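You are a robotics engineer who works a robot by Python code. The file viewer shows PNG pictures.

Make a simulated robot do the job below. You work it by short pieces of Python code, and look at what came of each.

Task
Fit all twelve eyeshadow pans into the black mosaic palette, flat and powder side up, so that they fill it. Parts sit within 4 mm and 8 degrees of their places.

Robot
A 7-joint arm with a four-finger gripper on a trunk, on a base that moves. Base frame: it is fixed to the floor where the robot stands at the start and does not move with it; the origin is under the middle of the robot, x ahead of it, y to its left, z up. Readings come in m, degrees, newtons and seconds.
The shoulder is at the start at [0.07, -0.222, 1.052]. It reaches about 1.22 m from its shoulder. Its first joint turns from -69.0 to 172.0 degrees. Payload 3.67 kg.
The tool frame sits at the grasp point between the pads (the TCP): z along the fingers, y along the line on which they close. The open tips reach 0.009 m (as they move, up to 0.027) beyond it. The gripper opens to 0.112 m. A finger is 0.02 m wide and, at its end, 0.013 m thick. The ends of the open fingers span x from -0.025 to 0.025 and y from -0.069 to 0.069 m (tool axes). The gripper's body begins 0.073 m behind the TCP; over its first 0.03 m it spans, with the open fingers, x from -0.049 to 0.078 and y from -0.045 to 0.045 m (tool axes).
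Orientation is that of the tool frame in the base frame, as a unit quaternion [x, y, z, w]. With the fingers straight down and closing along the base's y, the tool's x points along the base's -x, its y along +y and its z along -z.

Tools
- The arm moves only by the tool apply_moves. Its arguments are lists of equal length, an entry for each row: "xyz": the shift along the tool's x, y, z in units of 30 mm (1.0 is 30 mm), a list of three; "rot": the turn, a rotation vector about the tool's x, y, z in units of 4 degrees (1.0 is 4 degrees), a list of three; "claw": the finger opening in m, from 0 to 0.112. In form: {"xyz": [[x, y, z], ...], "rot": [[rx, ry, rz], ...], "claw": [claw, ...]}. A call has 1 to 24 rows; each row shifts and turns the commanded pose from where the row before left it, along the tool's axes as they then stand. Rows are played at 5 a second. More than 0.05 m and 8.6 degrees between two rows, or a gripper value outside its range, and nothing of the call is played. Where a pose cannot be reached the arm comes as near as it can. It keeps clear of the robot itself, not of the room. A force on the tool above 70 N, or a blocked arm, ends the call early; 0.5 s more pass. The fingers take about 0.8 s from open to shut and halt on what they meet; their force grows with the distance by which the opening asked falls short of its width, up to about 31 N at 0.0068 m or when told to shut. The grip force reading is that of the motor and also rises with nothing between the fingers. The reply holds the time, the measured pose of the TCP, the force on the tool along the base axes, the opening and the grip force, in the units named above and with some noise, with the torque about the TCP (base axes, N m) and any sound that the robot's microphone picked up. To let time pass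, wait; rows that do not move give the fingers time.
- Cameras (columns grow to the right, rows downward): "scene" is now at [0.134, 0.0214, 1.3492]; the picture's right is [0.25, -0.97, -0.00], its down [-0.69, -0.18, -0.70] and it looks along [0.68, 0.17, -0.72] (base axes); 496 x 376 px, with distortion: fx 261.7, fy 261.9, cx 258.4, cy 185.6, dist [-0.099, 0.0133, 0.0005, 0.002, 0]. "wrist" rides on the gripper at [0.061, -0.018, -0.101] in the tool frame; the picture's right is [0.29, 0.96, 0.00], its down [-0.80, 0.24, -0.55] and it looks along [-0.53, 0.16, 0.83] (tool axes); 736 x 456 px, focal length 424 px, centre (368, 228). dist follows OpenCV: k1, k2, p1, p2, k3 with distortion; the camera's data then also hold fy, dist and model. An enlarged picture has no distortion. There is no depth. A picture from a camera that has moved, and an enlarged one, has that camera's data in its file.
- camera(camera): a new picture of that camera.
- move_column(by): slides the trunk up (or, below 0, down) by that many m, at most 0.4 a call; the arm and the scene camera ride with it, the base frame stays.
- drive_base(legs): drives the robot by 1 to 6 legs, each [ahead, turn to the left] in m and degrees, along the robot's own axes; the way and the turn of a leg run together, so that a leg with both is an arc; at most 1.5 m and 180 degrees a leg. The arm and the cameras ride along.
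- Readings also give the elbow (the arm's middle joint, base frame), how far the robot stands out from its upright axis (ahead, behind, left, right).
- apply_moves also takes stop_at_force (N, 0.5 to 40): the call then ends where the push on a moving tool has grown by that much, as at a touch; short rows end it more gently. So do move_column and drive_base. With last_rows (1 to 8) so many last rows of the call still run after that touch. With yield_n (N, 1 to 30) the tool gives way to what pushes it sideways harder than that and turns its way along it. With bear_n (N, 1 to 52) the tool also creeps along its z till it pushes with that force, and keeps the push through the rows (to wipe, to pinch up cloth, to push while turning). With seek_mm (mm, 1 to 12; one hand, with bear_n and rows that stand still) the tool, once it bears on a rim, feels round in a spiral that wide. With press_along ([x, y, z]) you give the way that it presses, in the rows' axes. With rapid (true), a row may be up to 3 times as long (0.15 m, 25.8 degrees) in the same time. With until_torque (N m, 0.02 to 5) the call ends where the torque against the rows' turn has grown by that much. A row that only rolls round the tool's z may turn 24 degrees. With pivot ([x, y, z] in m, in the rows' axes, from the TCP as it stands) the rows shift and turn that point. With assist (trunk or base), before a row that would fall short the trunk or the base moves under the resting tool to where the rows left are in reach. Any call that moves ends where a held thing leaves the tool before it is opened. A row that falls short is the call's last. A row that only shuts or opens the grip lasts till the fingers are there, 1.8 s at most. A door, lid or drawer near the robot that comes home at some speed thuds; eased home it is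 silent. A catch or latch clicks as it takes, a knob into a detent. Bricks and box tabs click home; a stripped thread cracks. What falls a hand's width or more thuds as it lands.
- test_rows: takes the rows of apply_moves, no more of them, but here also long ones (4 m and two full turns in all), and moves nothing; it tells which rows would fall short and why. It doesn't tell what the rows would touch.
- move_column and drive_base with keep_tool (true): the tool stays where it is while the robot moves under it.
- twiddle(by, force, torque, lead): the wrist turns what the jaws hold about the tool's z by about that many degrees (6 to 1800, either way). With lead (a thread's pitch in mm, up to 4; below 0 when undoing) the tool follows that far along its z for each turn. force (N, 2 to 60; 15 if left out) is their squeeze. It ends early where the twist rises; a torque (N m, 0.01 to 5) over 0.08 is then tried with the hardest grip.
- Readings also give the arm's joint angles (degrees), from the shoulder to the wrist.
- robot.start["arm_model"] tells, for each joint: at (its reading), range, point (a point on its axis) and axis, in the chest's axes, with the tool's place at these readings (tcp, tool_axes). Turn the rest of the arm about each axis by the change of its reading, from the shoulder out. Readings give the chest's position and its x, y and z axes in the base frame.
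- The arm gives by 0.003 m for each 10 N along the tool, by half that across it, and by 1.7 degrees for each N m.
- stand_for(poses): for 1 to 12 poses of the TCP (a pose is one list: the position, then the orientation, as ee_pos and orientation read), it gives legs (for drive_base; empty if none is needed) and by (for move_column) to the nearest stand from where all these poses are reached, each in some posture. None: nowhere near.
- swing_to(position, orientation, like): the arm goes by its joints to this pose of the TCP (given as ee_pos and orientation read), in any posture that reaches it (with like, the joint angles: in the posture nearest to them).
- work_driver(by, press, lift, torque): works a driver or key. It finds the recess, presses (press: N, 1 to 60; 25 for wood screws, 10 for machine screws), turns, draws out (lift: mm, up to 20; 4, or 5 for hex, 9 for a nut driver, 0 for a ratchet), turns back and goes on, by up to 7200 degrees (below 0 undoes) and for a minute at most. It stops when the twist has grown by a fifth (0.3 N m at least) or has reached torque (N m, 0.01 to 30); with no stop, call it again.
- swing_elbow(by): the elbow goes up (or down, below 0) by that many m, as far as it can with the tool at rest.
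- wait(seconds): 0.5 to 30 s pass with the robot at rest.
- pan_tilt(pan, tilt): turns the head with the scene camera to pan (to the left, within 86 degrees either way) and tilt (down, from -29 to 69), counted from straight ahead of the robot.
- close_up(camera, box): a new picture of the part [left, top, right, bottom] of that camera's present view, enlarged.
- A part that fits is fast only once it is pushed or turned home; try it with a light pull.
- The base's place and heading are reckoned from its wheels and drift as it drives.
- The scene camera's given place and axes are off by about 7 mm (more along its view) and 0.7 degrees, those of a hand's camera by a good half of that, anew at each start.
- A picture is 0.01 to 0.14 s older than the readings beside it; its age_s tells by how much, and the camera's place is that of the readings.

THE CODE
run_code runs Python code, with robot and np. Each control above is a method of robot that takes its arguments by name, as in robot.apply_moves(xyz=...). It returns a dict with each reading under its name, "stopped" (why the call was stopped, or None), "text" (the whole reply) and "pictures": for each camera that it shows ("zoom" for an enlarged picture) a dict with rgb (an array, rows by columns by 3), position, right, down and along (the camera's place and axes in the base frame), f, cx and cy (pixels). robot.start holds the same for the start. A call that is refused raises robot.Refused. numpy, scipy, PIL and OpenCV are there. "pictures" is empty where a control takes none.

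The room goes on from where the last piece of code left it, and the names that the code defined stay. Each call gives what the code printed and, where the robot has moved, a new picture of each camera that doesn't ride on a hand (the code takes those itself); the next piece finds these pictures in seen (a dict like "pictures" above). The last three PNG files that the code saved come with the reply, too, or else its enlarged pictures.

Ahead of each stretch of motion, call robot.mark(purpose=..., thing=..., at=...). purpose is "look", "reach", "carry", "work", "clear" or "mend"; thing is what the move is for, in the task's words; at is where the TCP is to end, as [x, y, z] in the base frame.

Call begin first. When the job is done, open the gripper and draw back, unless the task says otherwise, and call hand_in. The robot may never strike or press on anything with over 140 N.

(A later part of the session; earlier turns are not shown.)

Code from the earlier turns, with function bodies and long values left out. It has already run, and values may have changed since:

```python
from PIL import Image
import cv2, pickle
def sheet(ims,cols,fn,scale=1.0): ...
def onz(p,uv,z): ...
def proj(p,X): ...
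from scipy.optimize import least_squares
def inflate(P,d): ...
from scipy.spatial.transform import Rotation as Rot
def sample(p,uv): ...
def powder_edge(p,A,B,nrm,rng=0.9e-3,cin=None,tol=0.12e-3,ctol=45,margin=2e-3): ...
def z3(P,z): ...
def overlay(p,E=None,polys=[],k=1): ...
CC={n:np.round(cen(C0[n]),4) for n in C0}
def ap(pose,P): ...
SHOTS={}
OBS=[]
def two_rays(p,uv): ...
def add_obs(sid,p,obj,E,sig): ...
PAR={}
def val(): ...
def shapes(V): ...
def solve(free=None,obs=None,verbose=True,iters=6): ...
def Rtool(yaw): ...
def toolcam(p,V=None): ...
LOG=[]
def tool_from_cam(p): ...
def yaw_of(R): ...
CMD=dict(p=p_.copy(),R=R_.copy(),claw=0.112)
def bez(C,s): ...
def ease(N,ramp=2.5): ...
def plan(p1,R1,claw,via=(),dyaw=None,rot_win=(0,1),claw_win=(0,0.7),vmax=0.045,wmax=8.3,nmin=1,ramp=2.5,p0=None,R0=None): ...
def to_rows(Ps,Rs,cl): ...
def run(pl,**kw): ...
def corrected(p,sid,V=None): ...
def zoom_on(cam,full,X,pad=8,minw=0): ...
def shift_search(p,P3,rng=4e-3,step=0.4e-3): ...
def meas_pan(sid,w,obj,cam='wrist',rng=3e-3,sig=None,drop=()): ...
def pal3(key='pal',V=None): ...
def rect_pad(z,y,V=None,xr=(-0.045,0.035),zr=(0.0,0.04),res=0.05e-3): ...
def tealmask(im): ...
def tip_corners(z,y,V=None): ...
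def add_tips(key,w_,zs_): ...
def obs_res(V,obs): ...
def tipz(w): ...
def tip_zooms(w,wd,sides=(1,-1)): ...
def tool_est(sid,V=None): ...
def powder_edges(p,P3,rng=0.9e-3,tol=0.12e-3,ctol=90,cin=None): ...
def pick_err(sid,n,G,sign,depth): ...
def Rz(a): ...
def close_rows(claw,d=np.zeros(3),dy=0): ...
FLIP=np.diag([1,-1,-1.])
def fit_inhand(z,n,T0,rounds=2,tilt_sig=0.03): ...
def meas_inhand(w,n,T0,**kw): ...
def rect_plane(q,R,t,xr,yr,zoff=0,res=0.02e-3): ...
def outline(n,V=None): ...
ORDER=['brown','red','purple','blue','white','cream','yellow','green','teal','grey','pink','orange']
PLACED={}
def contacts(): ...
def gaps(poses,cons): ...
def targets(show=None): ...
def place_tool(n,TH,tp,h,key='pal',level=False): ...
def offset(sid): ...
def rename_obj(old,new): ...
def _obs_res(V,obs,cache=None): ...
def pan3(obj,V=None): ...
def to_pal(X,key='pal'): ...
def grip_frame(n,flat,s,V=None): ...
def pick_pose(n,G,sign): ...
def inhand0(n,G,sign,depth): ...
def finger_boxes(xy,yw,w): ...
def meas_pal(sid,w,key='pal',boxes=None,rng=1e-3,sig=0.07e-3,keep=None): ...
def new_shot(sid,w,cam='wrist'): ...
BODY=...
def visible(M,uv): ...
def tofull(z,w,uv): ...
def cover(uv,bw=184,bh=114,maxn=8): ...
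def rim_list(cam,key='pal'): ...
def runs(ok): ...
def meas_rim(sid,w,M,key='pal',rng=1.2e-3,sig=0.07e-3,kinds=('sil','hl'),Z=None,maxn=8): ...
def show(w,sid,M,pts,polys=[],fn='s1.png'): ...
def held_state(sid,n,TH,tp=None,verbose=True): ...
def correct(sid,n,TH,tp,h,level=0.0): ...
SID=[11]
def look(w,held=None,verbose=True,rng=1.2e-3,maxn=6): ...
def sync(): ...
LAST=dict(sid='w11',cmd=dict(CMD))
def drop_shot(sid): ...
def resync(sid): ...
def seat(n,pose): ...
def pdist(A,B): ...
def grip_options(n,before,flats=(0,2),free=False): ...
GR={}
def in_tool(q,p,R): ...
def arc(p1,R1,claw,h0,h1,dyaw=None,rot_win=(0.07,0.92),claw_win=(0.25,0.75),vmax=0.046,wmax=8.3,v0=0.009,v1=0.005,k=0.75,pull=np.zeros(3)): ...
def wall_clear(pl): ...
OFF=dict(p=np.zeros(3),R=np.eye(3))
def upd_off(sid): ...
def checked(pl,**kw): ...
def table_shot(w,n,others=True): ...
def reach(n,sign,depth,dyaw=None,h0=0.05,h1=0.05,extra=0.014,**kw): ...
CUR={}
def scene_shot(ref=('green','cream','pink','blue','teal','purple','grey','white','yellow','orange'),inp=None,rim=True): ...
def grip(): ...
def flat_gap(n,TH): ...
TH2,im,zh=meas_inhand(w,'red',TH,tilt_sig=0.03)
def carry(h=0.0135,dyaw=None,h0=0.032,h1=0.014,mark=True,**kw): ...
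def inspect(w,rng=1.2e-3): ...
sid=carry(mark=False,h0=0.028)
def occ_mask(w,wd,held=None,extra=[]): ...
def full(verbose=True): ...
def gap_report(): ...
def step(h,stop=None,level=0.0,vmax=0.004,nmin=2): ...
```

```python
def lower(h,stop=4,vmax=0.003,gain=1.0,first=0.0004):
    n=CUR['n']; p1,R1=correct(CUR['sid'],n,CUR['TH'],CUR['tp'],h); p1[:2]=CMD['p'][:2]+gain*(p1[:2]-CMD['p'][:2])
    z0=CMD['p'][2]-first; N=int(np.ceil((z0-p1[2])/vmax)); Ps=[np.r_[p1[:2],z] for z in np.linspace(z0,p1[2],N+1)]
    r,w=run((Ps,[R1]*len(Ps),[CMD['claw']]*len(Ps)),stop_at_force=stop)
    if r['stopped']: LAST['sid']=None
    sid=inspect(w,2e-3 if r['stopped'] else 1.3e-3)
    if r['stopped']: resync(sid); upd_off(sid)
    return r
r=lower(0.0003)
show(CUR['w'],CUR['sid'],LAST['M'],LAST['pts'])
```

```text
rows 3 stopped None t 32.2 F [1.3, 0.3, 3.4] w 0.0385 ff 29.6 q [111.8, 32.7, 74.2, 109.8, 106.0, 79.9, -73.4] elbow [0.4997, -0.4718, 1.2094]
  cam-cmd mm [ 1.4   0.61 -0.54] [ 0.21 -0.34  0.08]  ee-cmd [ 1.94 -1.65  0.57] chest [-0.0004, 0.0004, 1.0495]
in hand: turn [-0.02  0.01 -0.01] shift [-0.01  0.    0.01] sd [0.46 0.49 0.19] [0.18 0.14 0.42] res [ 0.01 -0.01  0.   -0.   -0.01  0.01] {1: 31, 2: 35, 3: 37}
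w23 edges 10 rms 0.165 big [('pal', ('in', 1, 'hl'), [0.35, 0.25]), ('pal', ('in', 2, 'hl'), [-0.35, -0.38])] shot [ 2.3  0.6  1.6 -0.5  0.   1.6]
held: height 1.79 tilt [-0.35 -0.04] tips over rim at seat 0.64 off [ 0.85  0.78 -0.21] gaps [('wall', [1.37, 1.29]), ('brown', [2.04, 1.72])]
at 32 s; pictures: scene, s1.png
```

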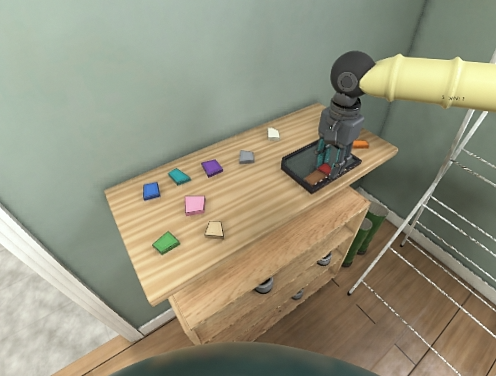

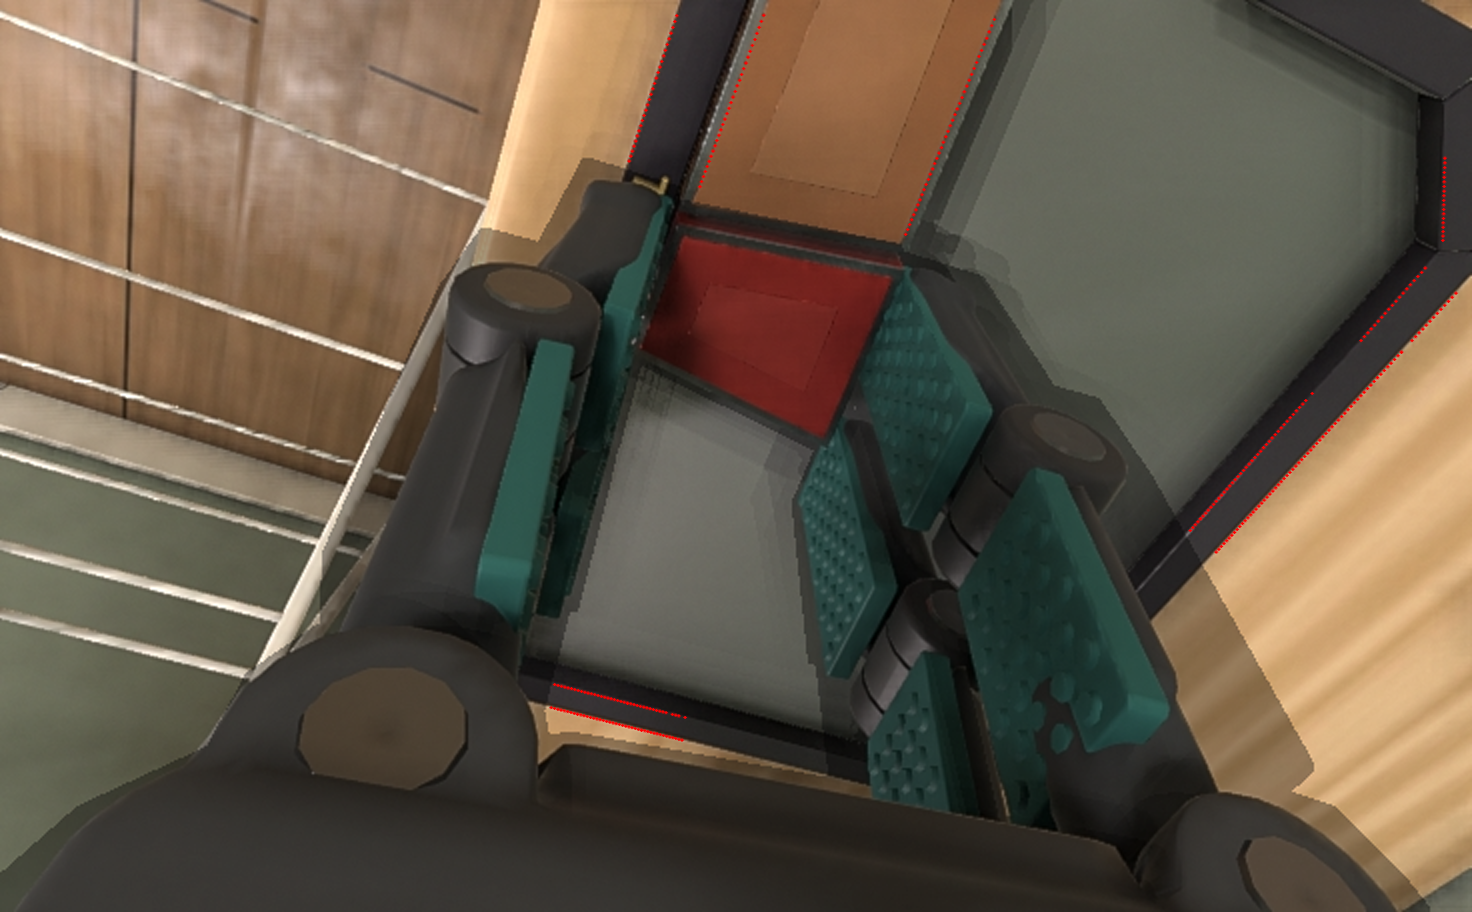

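```python
print(LOG[-1]['r']['text'])
sid=CUR['sid']
z=robot.close_up(camera='wrist',box=[320,80,470,165])['pictures']['zoom']; zc=corrected(z,sid)
zt=PAR['ZT'][0][0]+PAR['floordz'][0][0]; P=ap(PAR['brown@in'][0],outline('brown')-CC['brown'])
zc['rgb']=(255*(z['rgb']/255.)**0.6).astype(np.uint8)
Image.fromarray(overlay(zc,None,[pan3('brown@in')],k=2)).save('s1.png')
zs=robot.close_up(camera='scene',box=[305,157,345,187])['pictures']['zoom']
Image.fromarray(cv2.resize(zs['rgb'],None,fx=2.5,fy=2.5,interpolation=cv2.INTER_CUBIC)).save('s2.png')
```

```text
time: 32.2
ee_pos: [0.6699, -0.0274, 0.9219]
orientation: [0.287, 0.958, 0.006, 0.001]
contact_force: [1.3, 0.3, 3.4]
moment: [-0.08, -0.05, -0.01]
gripper_width: 0.0385
finger_force: 29.6
joint angles: [111.8, 32.7, 74.2, 109.8, 106.0, 79.9, -73.4]
elbow: [0.4997, -0.4718, 1.2094]
joints allow a turn about the tool's z of: [280.0, -100.0]
trunk travel left (down, up): [-0.499, 0.341]
robot x, y, heading: [-0.0016, 0.0004, 0.0]
stands out: [0.722, 0.28, 0.3, 0.558]
chest position: [-0.0004, 0.0004, 1.0495]
chest axes: [[1.0, 0.0, -0.0002], [0.0, 1.0, 0.0004], [0.0002, -0.0004, 1.0]]
head pan, tilt: [14.4, 45.6]
at 32 s; pictures: s1.png, s2.png
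```

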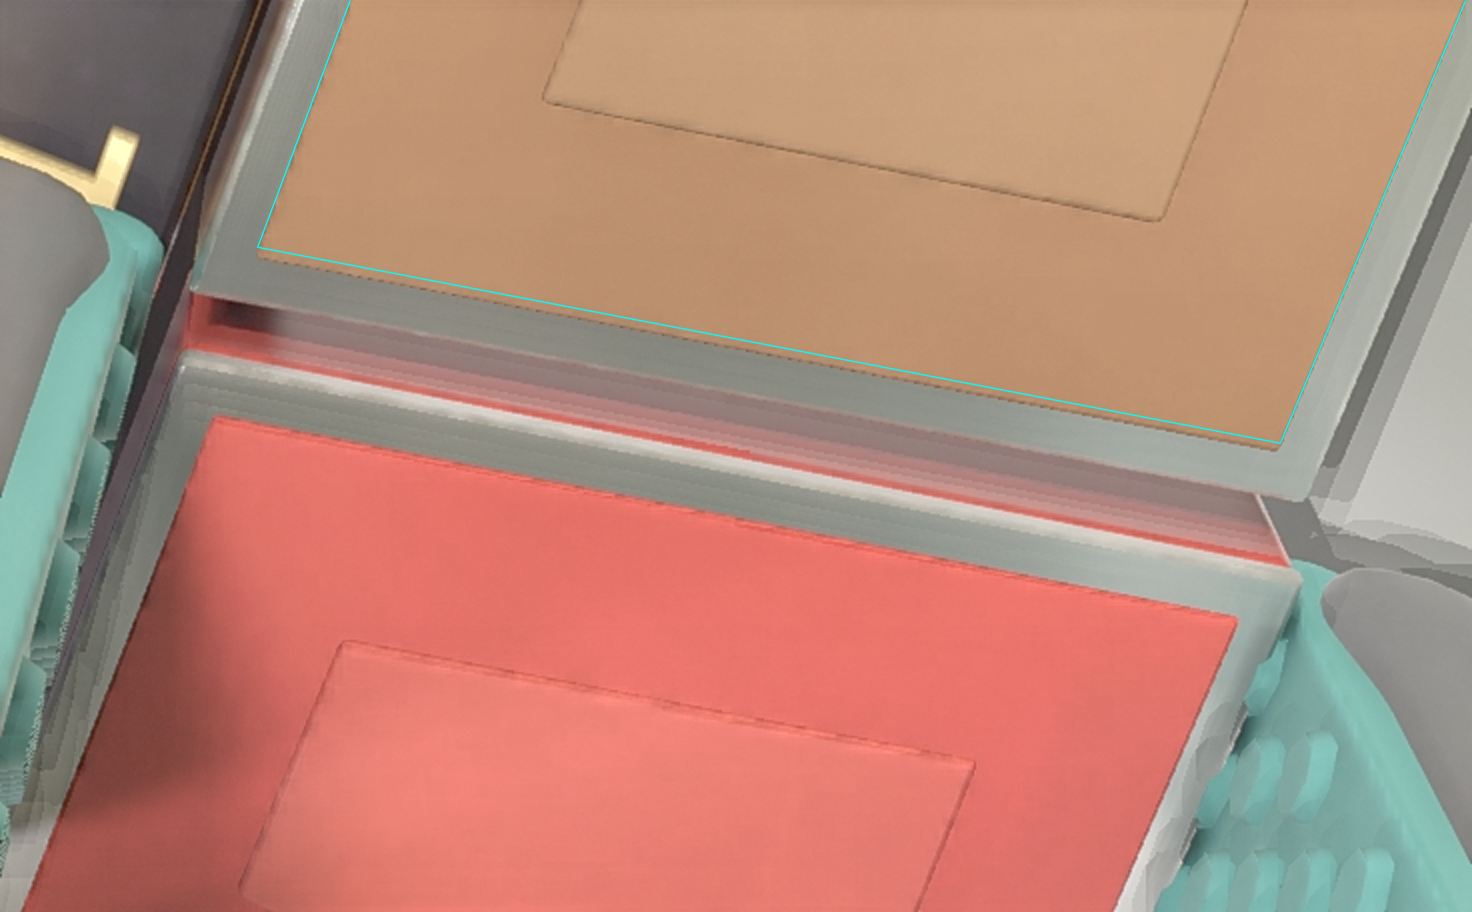

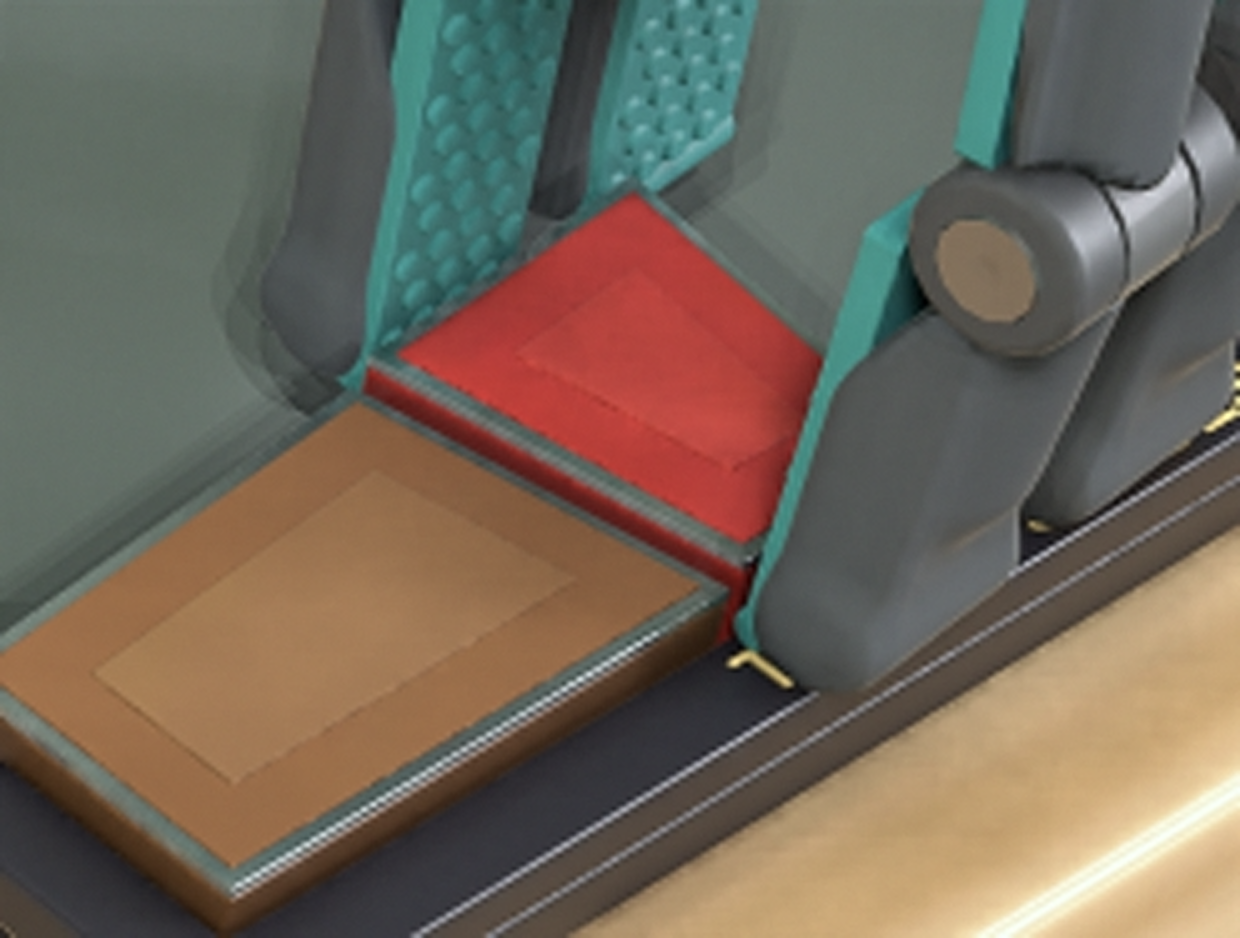

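```python
TIPX=0.0024
pose,h,X,tilt=held_state(CUR['sid'],'red',CUR['TH'],CUR['tp'],False)
p1,R1=correct(CUR['sid'],'red',CUR['TH'],CUR['tp'],h+0.0018); p1[:2]=CMD['p'][:2]+0.6*(p1[:2]-CMD['p'][:2])
r,w=run(([p1]*2,[R1]*2,[CMD['claw']]*2)); print(r.get('mean force'))
sid=inspect(w,1.3e-3)
show(CUR['w'],CUR['sid'],LAST['M'],LAST['pts'])
```

```text
rows 2 stopped None t 32.8 F [-0.3, 1.3, 0.5] w 0.0385 ff 30.3 q [111.9, 32.8, 74.2, 110.0, 106.0, 79.9, -73.8] elbow [0.4949, -0.4724, 1.2102]
  cam-cmd mm [-0.41  2.   -0.29] [ 0.34 -0.32  0.36]  ee-cmd [ 0.82 -0.22 -1.03] chest [-0.0004, 0.0005, 1.0494]
None
in hand: turn [-0.02  0.01 -0.02] shift [ 0.    0.   -0.01] sd [0.46 0.48 0.19] [0.18 0.14 0.42] res [ 0.01 -0.01  0.   -0.   -0.01  0.01] {1: 32, 2: 35, 3: 37}
w24 edges 9 rms 0.143 big [('pal', ('in', 2, 'hl'), [-0.42, -0.38])] shot [-0.4 -0.1 -1.8  0.5 -1.5  0.2]
held: height 2.49 tilt [-0.37 -0.05] tips over rim at seat 0.64 off [-0.24 -0.32  0.1 ] gaps [('wall', [0.21, 0.25]), ('brown', [0.66, 0.54])]
at 33 s; pictures: scene, s1.png
```

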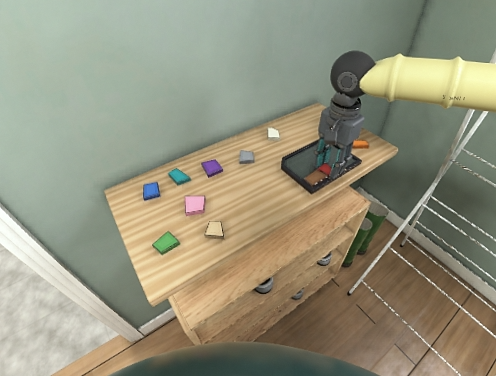

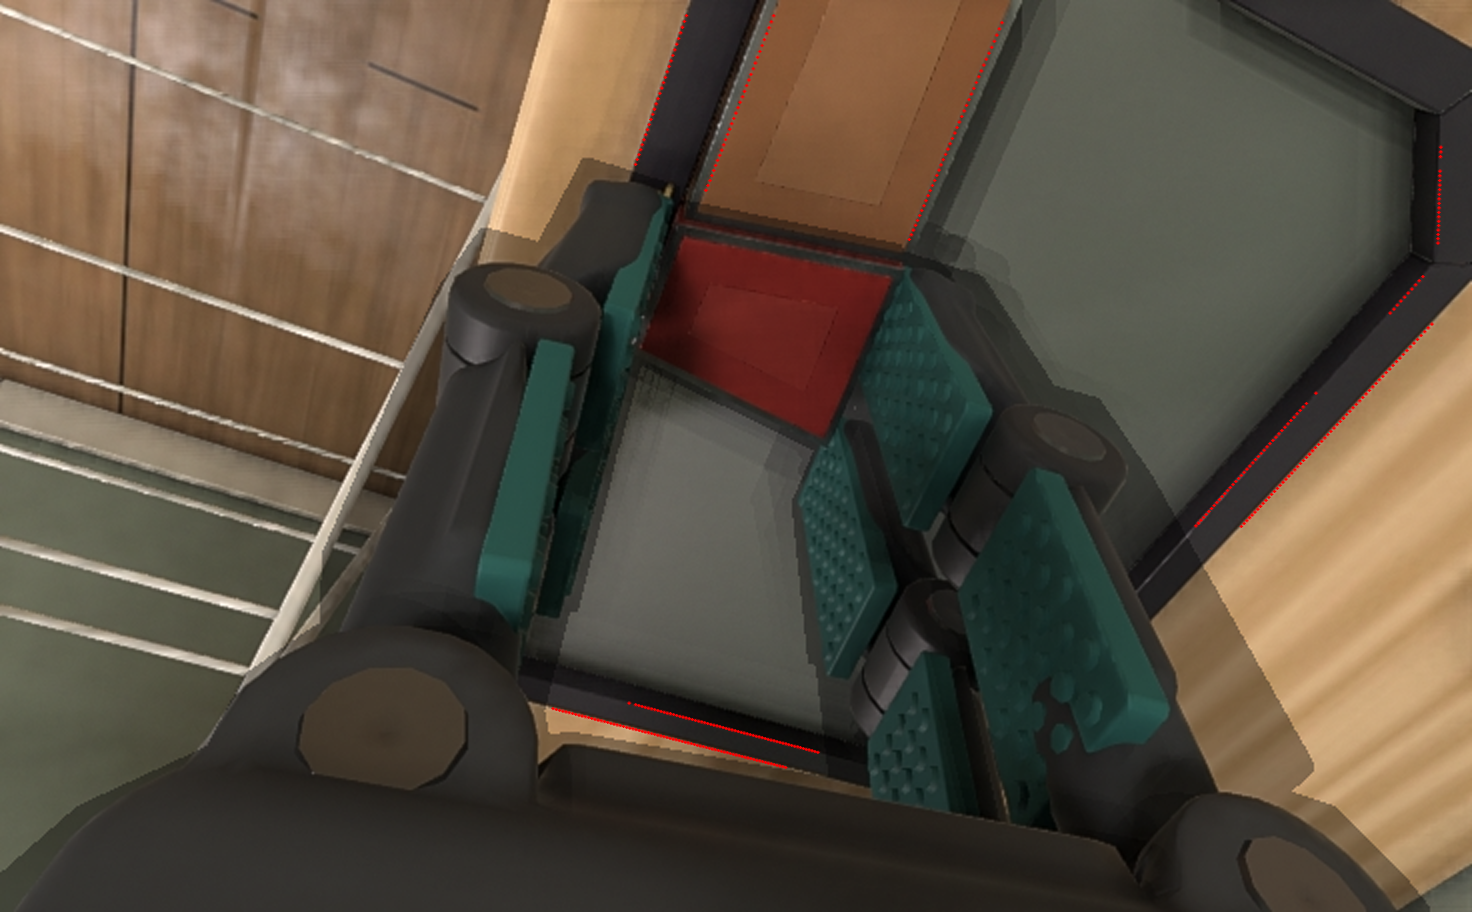

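```python
def release(extra=0.007):
    n=CUR['n']; pose=held_state(CUR['sid'],n,CUR['TH'],CUR['tp'],False)[0]; wd=LOG[-1]['r']['gripper_width']
    robot.mark(purpose='clear',thing=n+' eyeshadow pan',at=(CMD['p']+[0,0,0.02]).tolist())
    r,w=run(([CMD['p']],[CMD['R']],[wd+extra]))
    h=held_state(CUR['sid'],n,CUR['TH'],CUR['tp'],False)[1]; p,R=tool_est(CUR['sid'])
    T0=(CUR['TH'][0],CUR['TH'][1]+R.T@[0,0,-h]); TH2,im,zh=meas_inhand(w,n,T0,tilt_sig=0.05)
    seat(n,pose); sid=look(w,None); CUR.update(sid=sid,w=w,im=im); upd_off(sid); full(); 
    print('moved on release',((PLACED[n]-pose)*[1000,1000,57.3]).round(2)); gap_report(); return r
r=release()
show(CUR['w'],CUR['sid'],LAST['M'],LAST['pts'])
```

```text
rows 1 stopped None t 33.7 F [-0.9, 0.9, 0.7] w 0.0452 ff 0.0 q [111.8, 32.7, 74.2, 109.8, 106.4, 80.1, -73.9] elbow [0.4963, -0.4728, 1.2114]
  cam-cmd mm [1.07 1.07 0.3 ] [ 0.36 -0.03  0.31]  ee-cmd [ 1.12  0.18 -0.93] chest [-0.0004, 0.0005, 1.0495]
in hand: turn [ 0.14 -0.35 -0.6 ] shift [-0.27 -0.15  0.16] sd [0.43 0.28 0.15] [0.1  0.03 0.23] res [ 0.01 -0.01  0.01 -0.   -0.    0.   -0.01  0.01] {0: 13, 1: 36, 2: 35, 3: 37}
w25 edges 13 rms 0.117 big [('pal', ('in', 2, 'hl'), [-0.38, -0.39])] shot [-0.7 -3.3 -1.3 -1.   0.1 -0.4]
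fit rms 0.091 {'dp': [2.091], 'rimdz': [2.529], 'floordz': [8.117], 'palgeo': [173.019, 120.773, 18.289, 8.575]} [172.51 120.64]
moved on release [-0.24  0.26  0.59]
[('brown', 'wall', [0.65, 0.94]), ('brown', 'wall', [0.28, 0.44]), ('red', 'wall', [0.42, 0.71]), ('red', 'brown', [0.27, 0.54])]
at 34 s; pictures: scene, s1.png
```

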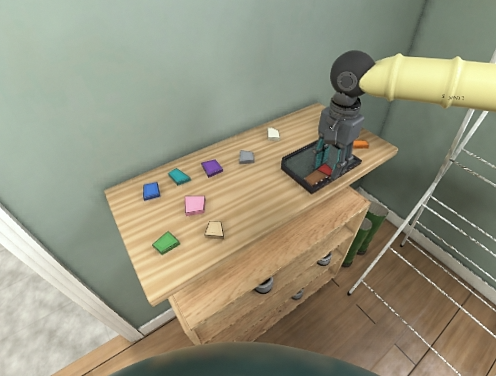

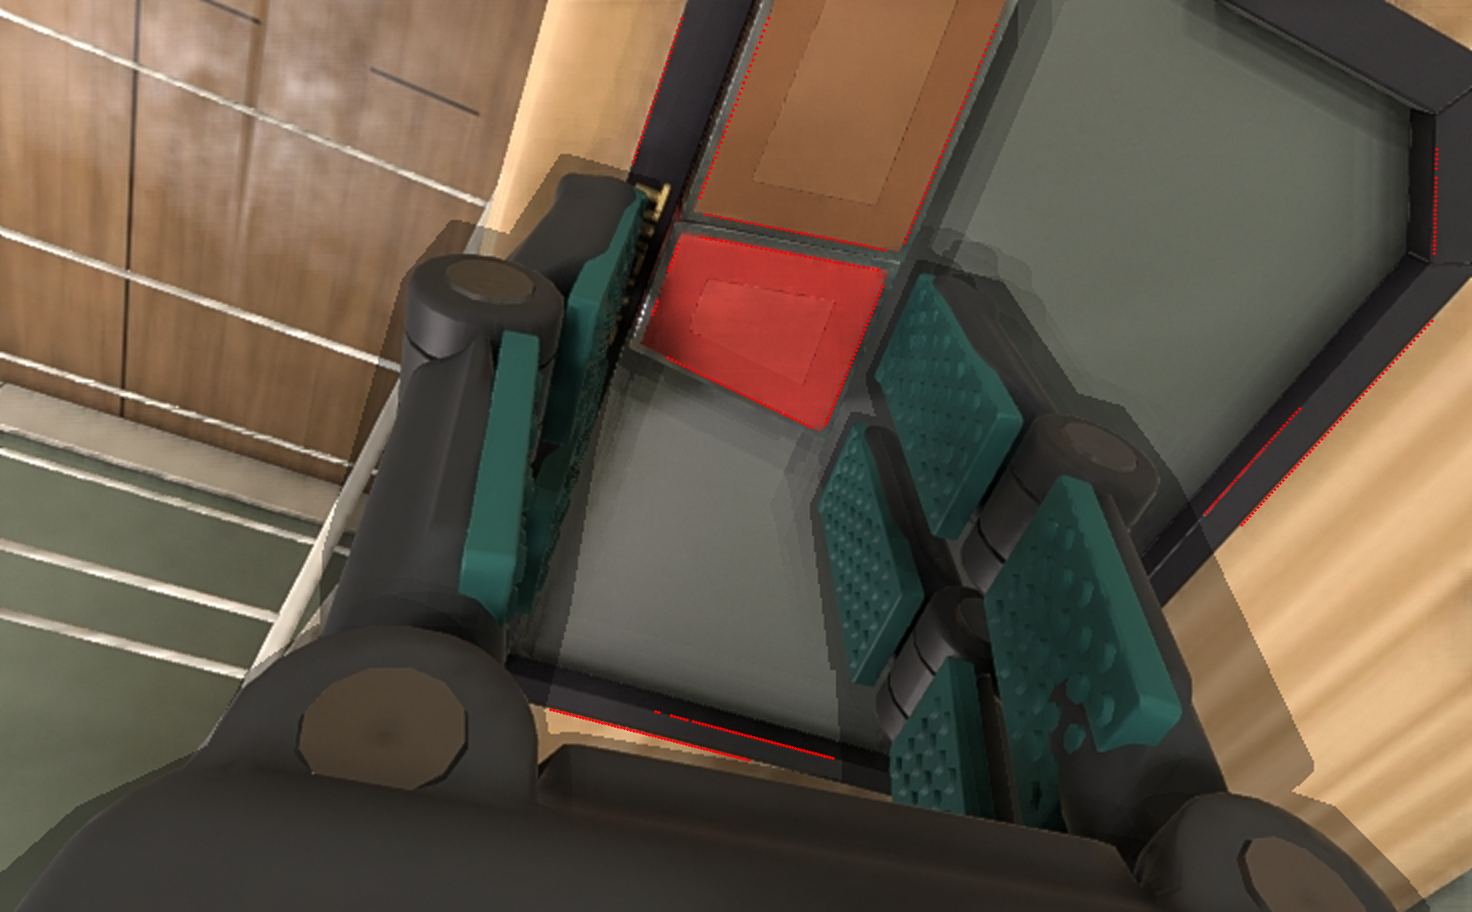

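```python
def look(w,held=None,verbose=True,rng=1.2e-3,maxn=6):
    SID[0]+=1; sid='w%d'%SID[0]; new_shot(sid,w); wd=LOG[-1]['r']['gripper_width']; PAR['shot_'+sid][2]=np.array([0.0012,0.0012,0.002,0.001,0.001,0.001])
    if LAST.get('sid') is not None and np.linalg.norm(CMD['p']-LAST['cmd']['p'])<0.03:
        p,R=tool_est(LAST['sid']); p=p+CMD['p']-LAST['cmd']['p']; p0,R0=tool_est(sid)
        x=np.r_[PAR['shot_'+LAST['sid']][0][:3],(p-p0)*0.7]; PAR['shot_'+sid][0]=x.copy(); PAR['shot_'+sid][1]=x*0.6
    M=occ_mask(w,wd,held); pts=[]; Z=None; ZN={}
    for rnd in range(3):
        OBS[:]=[o for o in OBS if o['shot']!=sid]; wc=corrected(w,sid); pts=[]
        zt=PAR['ZT'][0][0]+PAR['floordz'][0][0]
        ex=[proj(wc,np.vstack([z3(P,zt),z3(P,zt-0.0055)])) for P in [ap(PAR[n+'@in'][0],inflate(outline(n)-CC[n],0.001)) for n in PLACED]]
        M2=occ_mask(w,wd,held,ex)
        for n in PLACED:
            P3=pan3(n+'@in'); uv=proj(wc,np.vstack([P3[i]+np.linspace(0,1,20)[:,None]*(P3[(i+1)%len(P3)]-P3[i]) for i in range(len(P3))])); vis=visible(M,uv)
            if vis.sum()<10 or ((P3-wc['position'])@wc['along']).min()<0.05: continue
            if n not in ZN:
                l,t=np.maximum(uv[vis].min(0)-14,0); r_,b=np.minimum(uv[vis].max(0)+14,[736,456]); ZN[n]=robot.close_up(camera='wrist',box=[int(l),int(t),int(r_),int(b)])['pictures']['zoom']
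            z=ZN[n]; zc=corrected(z,sid); c=P3.mean(0); q=c+0.75*(onz(wc,uv,P3[0,2])-c); okc=visible(M,proj(wc,q))
            if okc.sum()<5: continue
            cs=sample(zc,proj(zc,q[okc])); cs=cs[~np.isnan(cs).any(1)]
            if len(cs)<3: continue
            cin=np.median(cs,0); E={}
            for i in range(len(P3)):
                A,B=P3[i],P3[(i+1)%len(P3)]; L=np.linalg.norm(B-A); nr=np.cross(B-A,[0,0,1.])/L; X=A+np.arange(0.001,L-0.001,0.001)[:,None]*(B-A)/L
                rr=runs(visible(M,proj(wc,X+0.0006*nr))&visible(M,proj(wc,X-0.0015*nr)))
                if not rr: continue
                a,b=max(rr,key=lambda r:r[1]-r[0])
                if b-a<9: continue
                e=powder_edge(zc,X[a],X[b],nr,[min(rng,1.5e-3),0.8e-3,0.45e-3][rnd],cin,0.08e-3,80,margin=0.8e-3)
                if e is not None and len(e)>=max(8,0.4*(b-a)/0.8): E[i]=e; pts.append(tofull(z,w,e))
            add_obs(sid,z,n+'@in',E,0.06e-3)
        p2,Z=meas_rim(sid,w,M2,rng=[rng,1.0e-3,0.6e-3][rnd],Z=Z,maxn=maxn,kinds=('sil',)); pts+=p2
        mine=[o for o in OBS if o['shot']==sid]; free=['shot_'+sid]+([n+'@in' for n in PLACED] if rnd else [])
        SD=solve(free,[o for o in OBS if o['shot']==sid or '@in' in o['obj']],verbose=False,iters=5)
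    r=obs_res(val(),mine); print(sid,'edges',len(mine),'rms %.3f'%(np.sqrt((r**2).mean())*1000),'big',[(o['obj'],o['edge'],np.round(x*1000,2).tolist()) for o,x in zip(mine,r) if np.abs(x).max()>0.25e-3],'shot',np.round(PAR['shot_'+sid][0]*1000,1),'sd',np.round(SD['shot_'+sid][3:]*1000,2))
    LAST.update(sid=sid,cmd=dict(CMD),M=M,pts=pts,w=w); sync(); return sid
for s in ('w12','w14','w15','w21','w22','w23','w24','w25'):
    PAR['shot_'+s][1]=np.zeros(6); PAR['shot_'+s][2]=np.array([0.0012,0.0012,0.002,0.001,0.001,0.001])
OBS[:]=[o for o in OBS if not(o['obj'].startswith('pal') and o['edge'][2]=='hl' and SHOTS[o['shot']]['cam']=='wrist')]
full(); gap_report(); upd_off(CUR['sid'])
def grip(push=0.0012):
    n=CUR['n']; G=GR[n]; d,dy=pick_err(CUR['sid'],n,G,CUR['sign'],CUR['depth'])
    a=PAR[n][0][2]+G[1]; d=d+push*np.array([-np.sin(a),np.cos(a),0])
    p1=CMD['p']+d; R1=Rz(dy)@CMD['R']
    r,w=run(([p1]*3,[R1]*3,[CMD['claw'],G[2]-0.007,G[2]-0.007]))
    TH,im,zh=meas_inhand(w,n,inhand0(n,G,CUR['sign'],CUR['depth'])); CUR.update(TH=TH,im=im,w=w,zh=zh); flat_gap(n,TH)
    print('real depth %.2f'%((tipz(r['gripper_width'])+TIPX-TH[1][2])*1000),'planned width %.1f'%(G[2]*1000)); return r
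r=reach('purple',-1,0.0028,dyaw=-104)
sheet([CUR['w']['rgb'],CUR['im']],2,'s1.png')
```

```text
fit rms 0.070 {'dp': [2.089], 'rimdz': [2.432], 'floordz': [8.086], 'palgeo': [172.891, 120.777, 18.322, 8.613]} [172.48 120.62]
[('brown', 'wall', [0.58, 0.89]), ('brown', 'wall', [0.26, 0.43]), ('red', 'wall', [0.38, 0.69]), ('red', 'brown', [0.28, 0.56])]
rows 17 wall clearance 37 mm every row is in reach
rows 17 stopped None t 37.6 F [0.5, -0.5, -0.1] w 0.0562 ff 0.2 q [121.3, -0.3, 67.3, 97.2, 120.9, 66.7, 42.1] elbow [0.5209, -0.185, 1.3106]
  cam-cmd mm [-0.26  0.68 -0.31] [ 0.09 -0.18  0.34]  ee-cmd [ 0.23 -0.05 -0.22] chest [0.0004, -0.0015, 1.051]
w26 edges 4 res [-0.03 -0.03  0.03  0.02 -0.02 -0.05 -0.01  0.08] shot [ 0.4 -1.1  0.6  0.1 -1.5  0.9]
to correct [ 0.16  1.63 -1.08] -0.2
at 38 s; pictures: scene, s1.png
```

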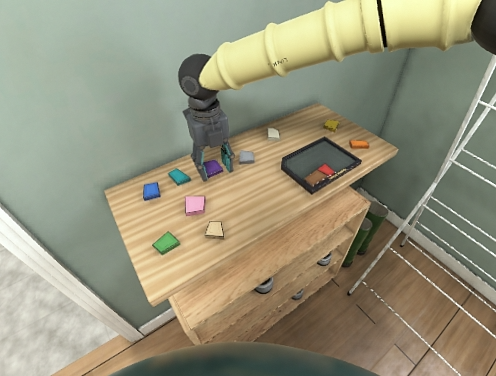

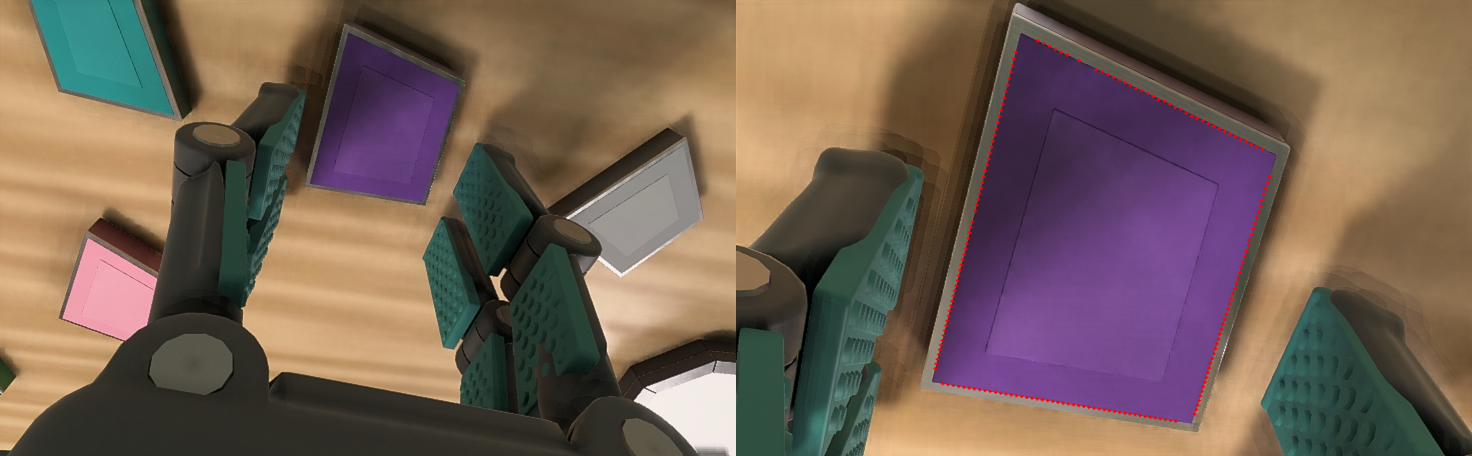

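```python
for n in ORDER[3:]:
    xy,yw=pick_pose(n,GR[n],1); others=[m for m in ORDER[ORDER.index(n)+1:]]
    obs_=[ap(PAR[m][0],outline(m)-CC[m]) for m in others]+[pal3()[1]]
    print(n,'finger clearance %.0f'%(1000*min(pdist(b,P) for b in finger_boxes(xy,yw,GR[n][2]+0.014) for P in obs_)),end='; ')
print()
r=grip()
def first_lift(dz=0.005):
    n=CUR['n']; TG=targets(); pt,Rt=place_tool(n,CUR['TH'],TG[n],0.0)
    robot.mark(purpose='carry',thing=n+' eyeshadow pan',at=pt.tolist())
    r,w=run(plan(CMD['p']+[0,0,dz],CMD['R'],CMD['claw'],nmin=2,ramp=1))
    TH2,im,zh=meas_inhand(w,n,CUR['TH']); flat_gap(n,TH2); CUR.update(TH=TH2,im=im,w=w)
first_lift()
sheet([CUR['w']['rgb'],CUR['im']],2,'s1.png')
```

```text
blue finger clearance 34; white finger clearance 49; cream finger clearance 16; yellow finger clearance 33; green finger clearance 33; teal finger clearance 29; grey finger clearance 51; pink finger clearance 183; orange finger clearance 6; 
rows 3 stopped None t 38.8 F [0.4, 0.2, -0.5] w 0.0427 ff 30.9 q [121.2, -0.5, 67.1, 96.9, 120.9, 66.6, 42.4] elbow [0.5201, -0.1831, 1.308]
  cam-cmd mm [ 0.55 -0.24  1.13] [-0.01 -0.22  0.01]  ee-cmd [-0.24 -0.7  -0.25] chest [0.0004, -0.0015, 1.051]
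in hand: turn [ 0.12 -0.75  0.06] shift [-0.49 -0.03 -0.4 ] sd [0.3  0.23 0.08] [0.05 0.03 0.16] res [ 0.02 -0.02  0.01 -0.01 -0.    0.   -0.03  0.03] {0: 49, 1: 46, 2: 44, 3: 39}
flat edge ends (x,y) mm [[44.51, -21.14], [-9.29, -21.2]] angle 0.06
real depth 5.53 planned width 42.5
rows 2 stopped None t 39.5 F [-0.8, 0.4, -0.2] w 0.0427 ff 30.3 q [121.4, -0.3, 67.4, 97.0, 121.2, 66.9, 42.3] elbow [0.5219, -0.1849, 1.3102]
  cam-cmd mm [0.34 0.3  0.3 ] [ 0.14 -0.19  0.06]  ee-cmd [ 1.06 -1.6   0.35] chest [0.0003, -0.0015, 1.051]
in hand: turn [ 0.05 -0.04  0.  ] shift [ 0.01 -0.01  0.01] sd [0.29 0.24 0.08] [0.05 0.03 0.16] res [ 0.02 -0.02  0.01 -0.   -0.01  0.01 -0.03  0.03] {0: 42, 1: 46, 2: 46, 3: 40}
flat edge ends (x,y) mm [[44.51, -21.15], [-9.28, -21.21]] angle 0.06
at 39 s; pictures: scene, s1.png
```

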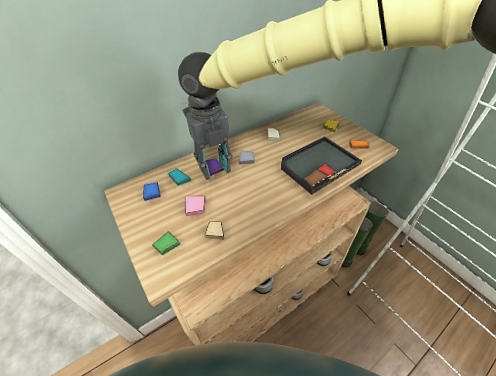

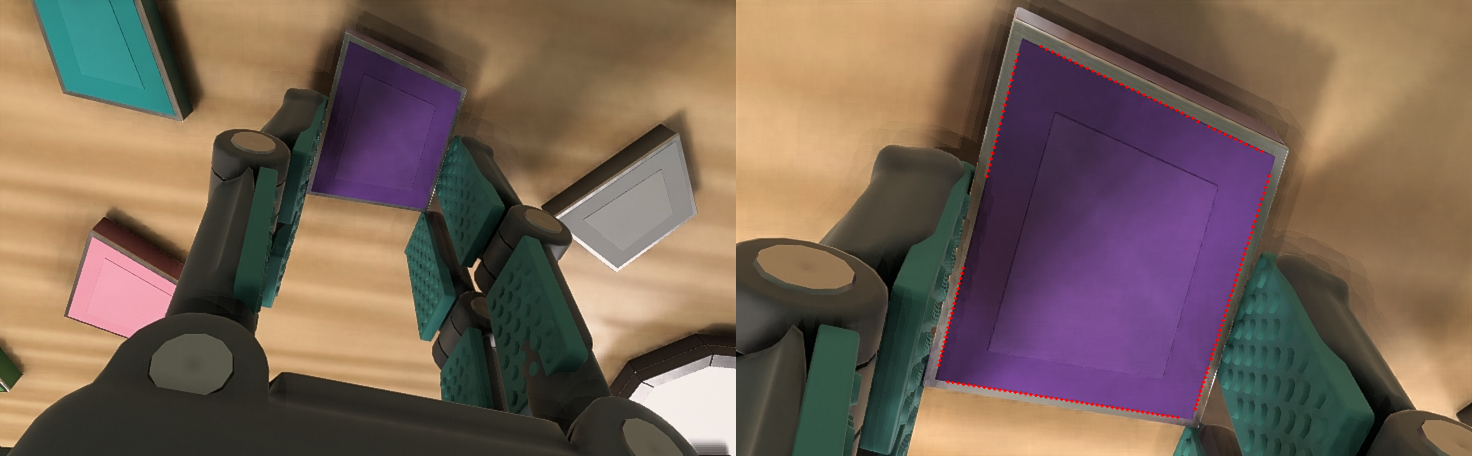

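```python
def fit_inhand(z,n,T0,rounds=2,tilt_sig=0.03,up=None):
    q=toolcam(z); S=z3(shapes(val())[n],0); R,t=T0; up=T0[0][:,2] if up is None else up
    for it in range(rounds):
        P3=S@R.T+t
        if it==0:
            qq=dict(q)
            for k in('position','right','down','along'): qq[k]=FLIP@q[k]
            t=t+FLIP@shift_search(qq,P3@FLIP,2.0e-3,0.25e-3); P3=S@R.T+t
        E={k:v for k,v in powder_edges(q,P3,rng=0.9e-3 if it==0 else 0.5e-3,tol=0.08e-3).items() if len(v)>=8}
        Rc=np.stack([q['right'],q['down'],q['along']],1); rays={k:two_rays(q,v)@Rc.T for k,v in E.items()}
        def res(x):
            Rx=Rot.from_rotvec(x[:3]).as_matrix()@R; o=Rx.T@(q['position']-t-x[3:]); out=[]
            for k,d in rays.items():
                d=d@Rx; X=o[:2]-d[:,:2]*(o[2]/d[:,2])[:,None]; A,B=S[k,:2],S[(k+1)%len(S),:2]; e=(B-A)/np.linalg.norm(B-A); out+=list((X-A)@[e[1],-e[0]]/0.04e-3)
            return np.r_[out,(Rx[:2,2]-up[:2])/tilt_sig,x[2]/0.2,x[3:5]/0.003,(t[2]+x[5]-T0[1][2])/(0.003 if len(rays)>=len(S) or tilt_sig>0.02 else 0.0002)]
        s=least_squares(res,np.zeros(6),x_scale=[.01]*3+[.001]*3); R=Rot.from_rotvec(s.x[:3]).as_matrix()@R; t=t+s.x[3:]
    dv=Rot.from_matrix(R@T0[0].T).as_rotvec(degrees=True)
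    print('in hand: turn',dv.round(2),'shift',((t-T0[1])*1000).round(2),'maxres %.2f'%(np.abs(s.fun[:-6]).max()*0.04),{k:len(v) for k,v in E.items()})
    return (R,t),overlay(q,E)
def inspect(w,rng=1.2e-3):
    n=CUR['n']; TH,im,zh=meas_inhand(w,n,CUR['TH'],tilt_sig=0.0015,up=CUR['up']); CUR.update(TH=TH,im=im,w=w)
    sid=look(w,(n,TH),rng=rng); CUR['sid']=sid; upd_off(sid); CUR['state']=held_state(sid,n,TH,CUR['tp']); return sid
def grip(push=0.0012):
    n=CUR['n']; G=GR[n]; d,dy=pick_err(CUR['sid'],n,G,CUR['sign'],CUR['depth'])
    a=PAR[n][0][2]+G[1]; d=d+push*np.array([-np.sin(a),np.cos(a),0])
    p1=CMD['p']+d; R1=Rz(dy)@CMD['R']
    r,w=run(([p1]*3,[R1]*3,[CMD['claw'],G[2]-0.007,G[2]-0.007])); CUR['up']=LOG[-1]['R'][2].copy()
    TH,im,zh=meas_inhand(w,n,inhand0(n,G,CUR['sign'],CUR['depth']),tilt_sig=0.0015,up=CUR['up']); CUR.update(TH=TH,im=im,w=w,zh=zh); flat_gap(n,TH)
    print('real depth %.2f'%((tipz(r['gripper_width'])+TIPX-TH[1][2])*1000),'planned width %.1f'%(G[2]*1000)); return r
_held=held_state
def held_state(sid,n,TH,tp=None,verbose=True):
    pose,h,X,tilt=_held(sid,n,TH,tp,False)
    if verbose:
        p,R=tool_est(sid); V=val(); wd=LOG[-1]['r']['gripper_width']
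        tips=np.array([(x,s*(wd/2+y),tipz(wd)+TIPX) for x in(-.025,.025) for s in(1,-1) for y in(0.001,0.008)])@R.T+p
        cons=[c for c in contacts() if (c[0]==n and (c[2]=='wall' or c[2] in PLACED)) or (c[2]==n and c[0] in PLACED)]; d=dict(PLACED); d[n]=pose; g=gaps(d,cons)*1000
        zt=tips[:,2].min()-V['ZT'][0]
        print('HELD h %.2f'%(h*1000),'tilt',tilt.round(2),'tips over rim %.2f over pans %.2f'%((zt-V['rimdz'][0])*1000,(zt-V['floordz'][0])*1000),'off',None if tp is None else ((pose-tp)*[1000,1000,57.296]).round(2),'gaps',[(c[2] if c[0]==n else c[0],v.round(2).tolist()) for c,v in zip(cons,g)])
    return pose,h,X,tilt
CUR['up']=LOG[-2]['R'][2].copy()
CUR['TH']=meas_inhand(CUR['w'],'purple',CUR['TH'],tilt_sig=0.0015,up=CUR['up'])[0]
sid=carry(mark=False,h0=0.028,dyaw=98)
show(CUR['w'],sid,LAST['M'],LAST['pts'])
```

```text
in hand: turn [ 0.01  0.54 -0.02] shift [ 0.05 -0.03 -0.25] maxres 0.07 {0: 46, 1: 46, 2: 46, 3: 41}
planned gaps purple [('wall', [0.52, 0.61]), ('red', [1.19, 0.74]), ('blue', [1.32, 1.25]), ('grey', [1.06, 0.96]), ('teal', [0.98, 0.92])] min all 0.26
rows 15 wall clearance 37 mm every row is in reach
rows 15 stopped None t 43.0 F [-0.2, 0.5, -0.1] w 0.0427 ff 30.4 q [112.9, 33.5, 72.6, 105.1, 107.4, 80.9, -74.0] elbow [0.4923, -0.4796, 1.2174]
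  cam-cmd mm [ 1.15  1.34 -1.2 ] [0.27 0.05 0.02]  ee-cmd [ 1.96  0.38 -2.44] chest [0.0005, -0.0017, 1.051]
in hand: turn [0.03 0.   0.05] shift [ 0.   -0.06  0.06] maxres 0.08 {0: 25, 1: 29, 2: 46, 3: 40}
w27 edges 6 rms 0.038 big [] shot [-0.4 -1.2 -0.6 -0.8  0.3  0.3] sd [0.07 0.07 0.09]
HELD h 12.18 tilt [-0.08  0.07] tips over rim 11.91 over pans 6.26 off [-1.02  2.01 -0.06] gaps [('wall', [2.56, 2.59]), ('red', [-0.01, -0.55])]
at 43 s; pictures: scene, s1.png
```

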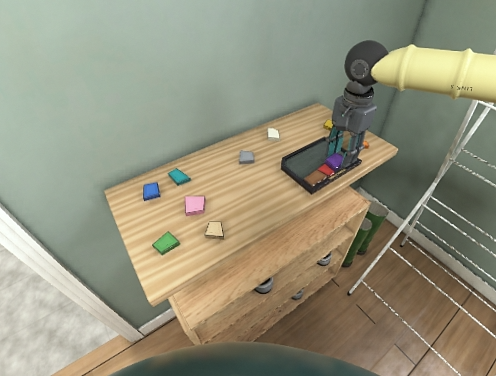

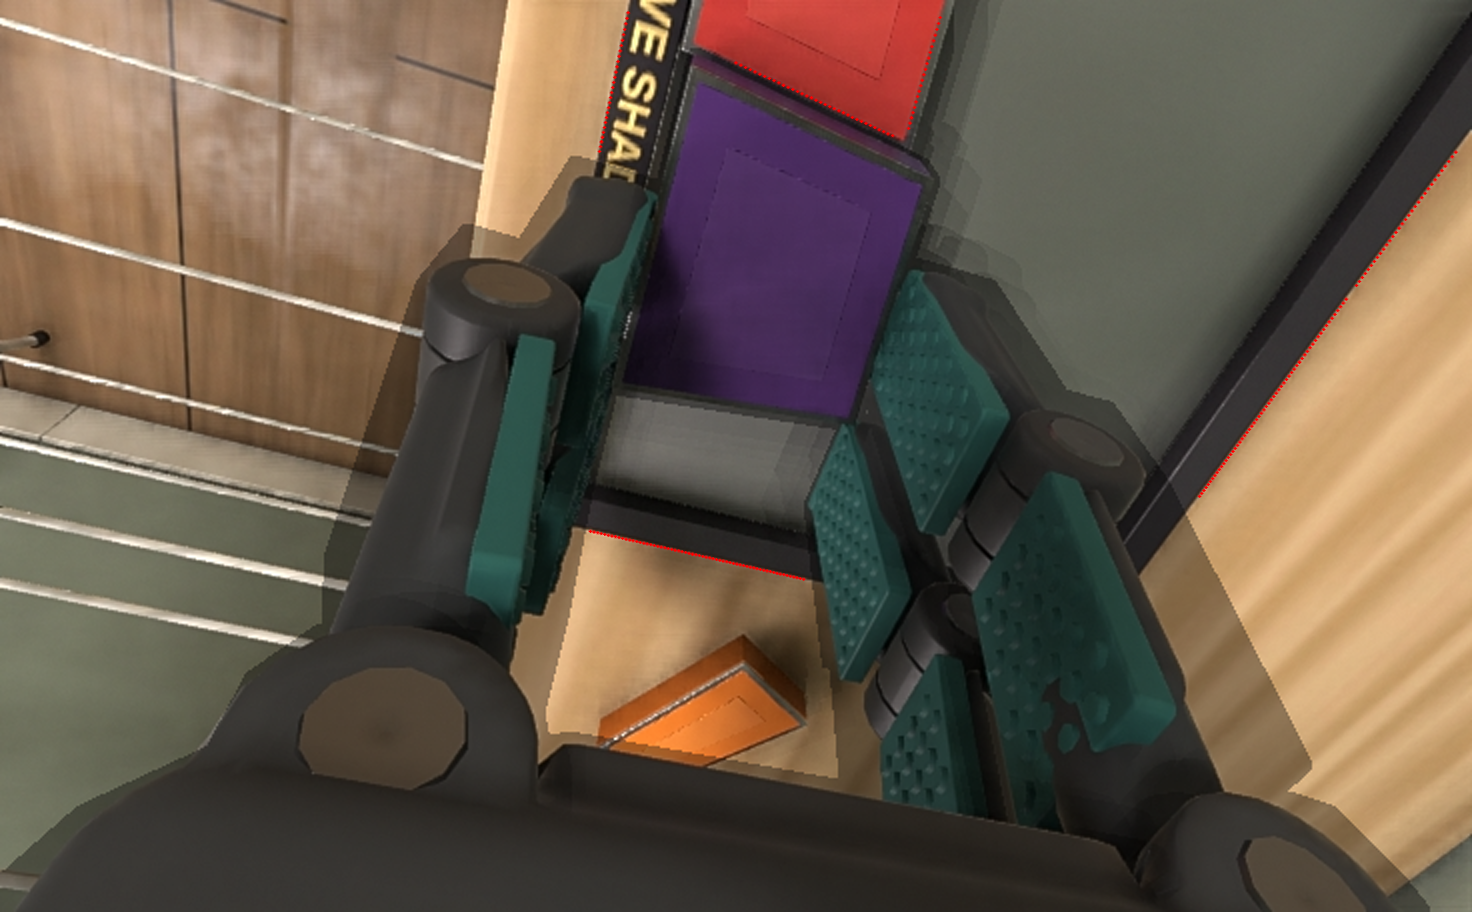

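```python
def lower(h,stop=4,vmax=0.003,gain=1.0,first=0.0003,bias=(0,0),lead=1):
    n=CUR['n']; tp=CUR['tp']+np.r_[np.array(bias)*1e-3,0]; p1,R1=correct(CUR['sid'],n,CUR['TH'],tp,h); p1[:2]=CMD['p'][:2]+gain*(p1[:2]-CMD['p'][:2])
    z0=CMD['p'][2]-first; N=max(1,int(np.ceil((z0-p1[2])/vmax))); zs=np.linspace(z0,p1[2],N+1)
    if lead==0: zs=zs[1:]
    Ps=[np.r_[p1[:2],z] for z in zs]
    r,w=run((Ps,[R1]*len(Ps),[CMD['claw']]*len(Ps)),stop_at_force=stop)
    if r['stopped']: LAST['sid']=None
    sid=inspect(w,2e-3 if r['stopped'] else 1.5e-3)
    if r['stopped']: resync(sid); upd_off(sid)
    return r
r=lower(0.006,bias=(0.5,0.3))
show(CUR['w'],CUR['sid'],LAST['M'],LAST['pts'])
```

```text
rows 3 stopped None t 44.1 F [-0.3, -0.5, -0.6] w 0.0427 ff 30.0 q [112.6, 33.8, 72.3, 105.4, 106.9, 80.5, -74.4] elbow [0.4916, -0.4809, 1.2152]
  cam-cmd mm [-0.65  0.   -3.16] [0.39 0.04 0.25]  ee-cmd [ 1.23 -0.65 -1.76] chest [0.0003, -0.0018, 1.051]
in hand: turn [ 0.01 -0.    0.03] shift [-0.01 -0.01  0.03] maxres 0.09 {0: 25, 1: 27, 2: 44, 3: 40}
w28 edges 6 rms 0.030 big [] shot [-1.8 -1.6 -1.3  0.4  0.5  2.2] sd [0.07 0.06 0.09]
HELD h 5.92 tilt [-0.11  0.04] tips over rim 5.67 over pans 0.02 off [ 0.75 -1.02  0.15] gaps [('wall', [-0.57, -0.34]), ('red', [2.01, 1.61])]
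at 44 s; pictures: scene, s1.png
```

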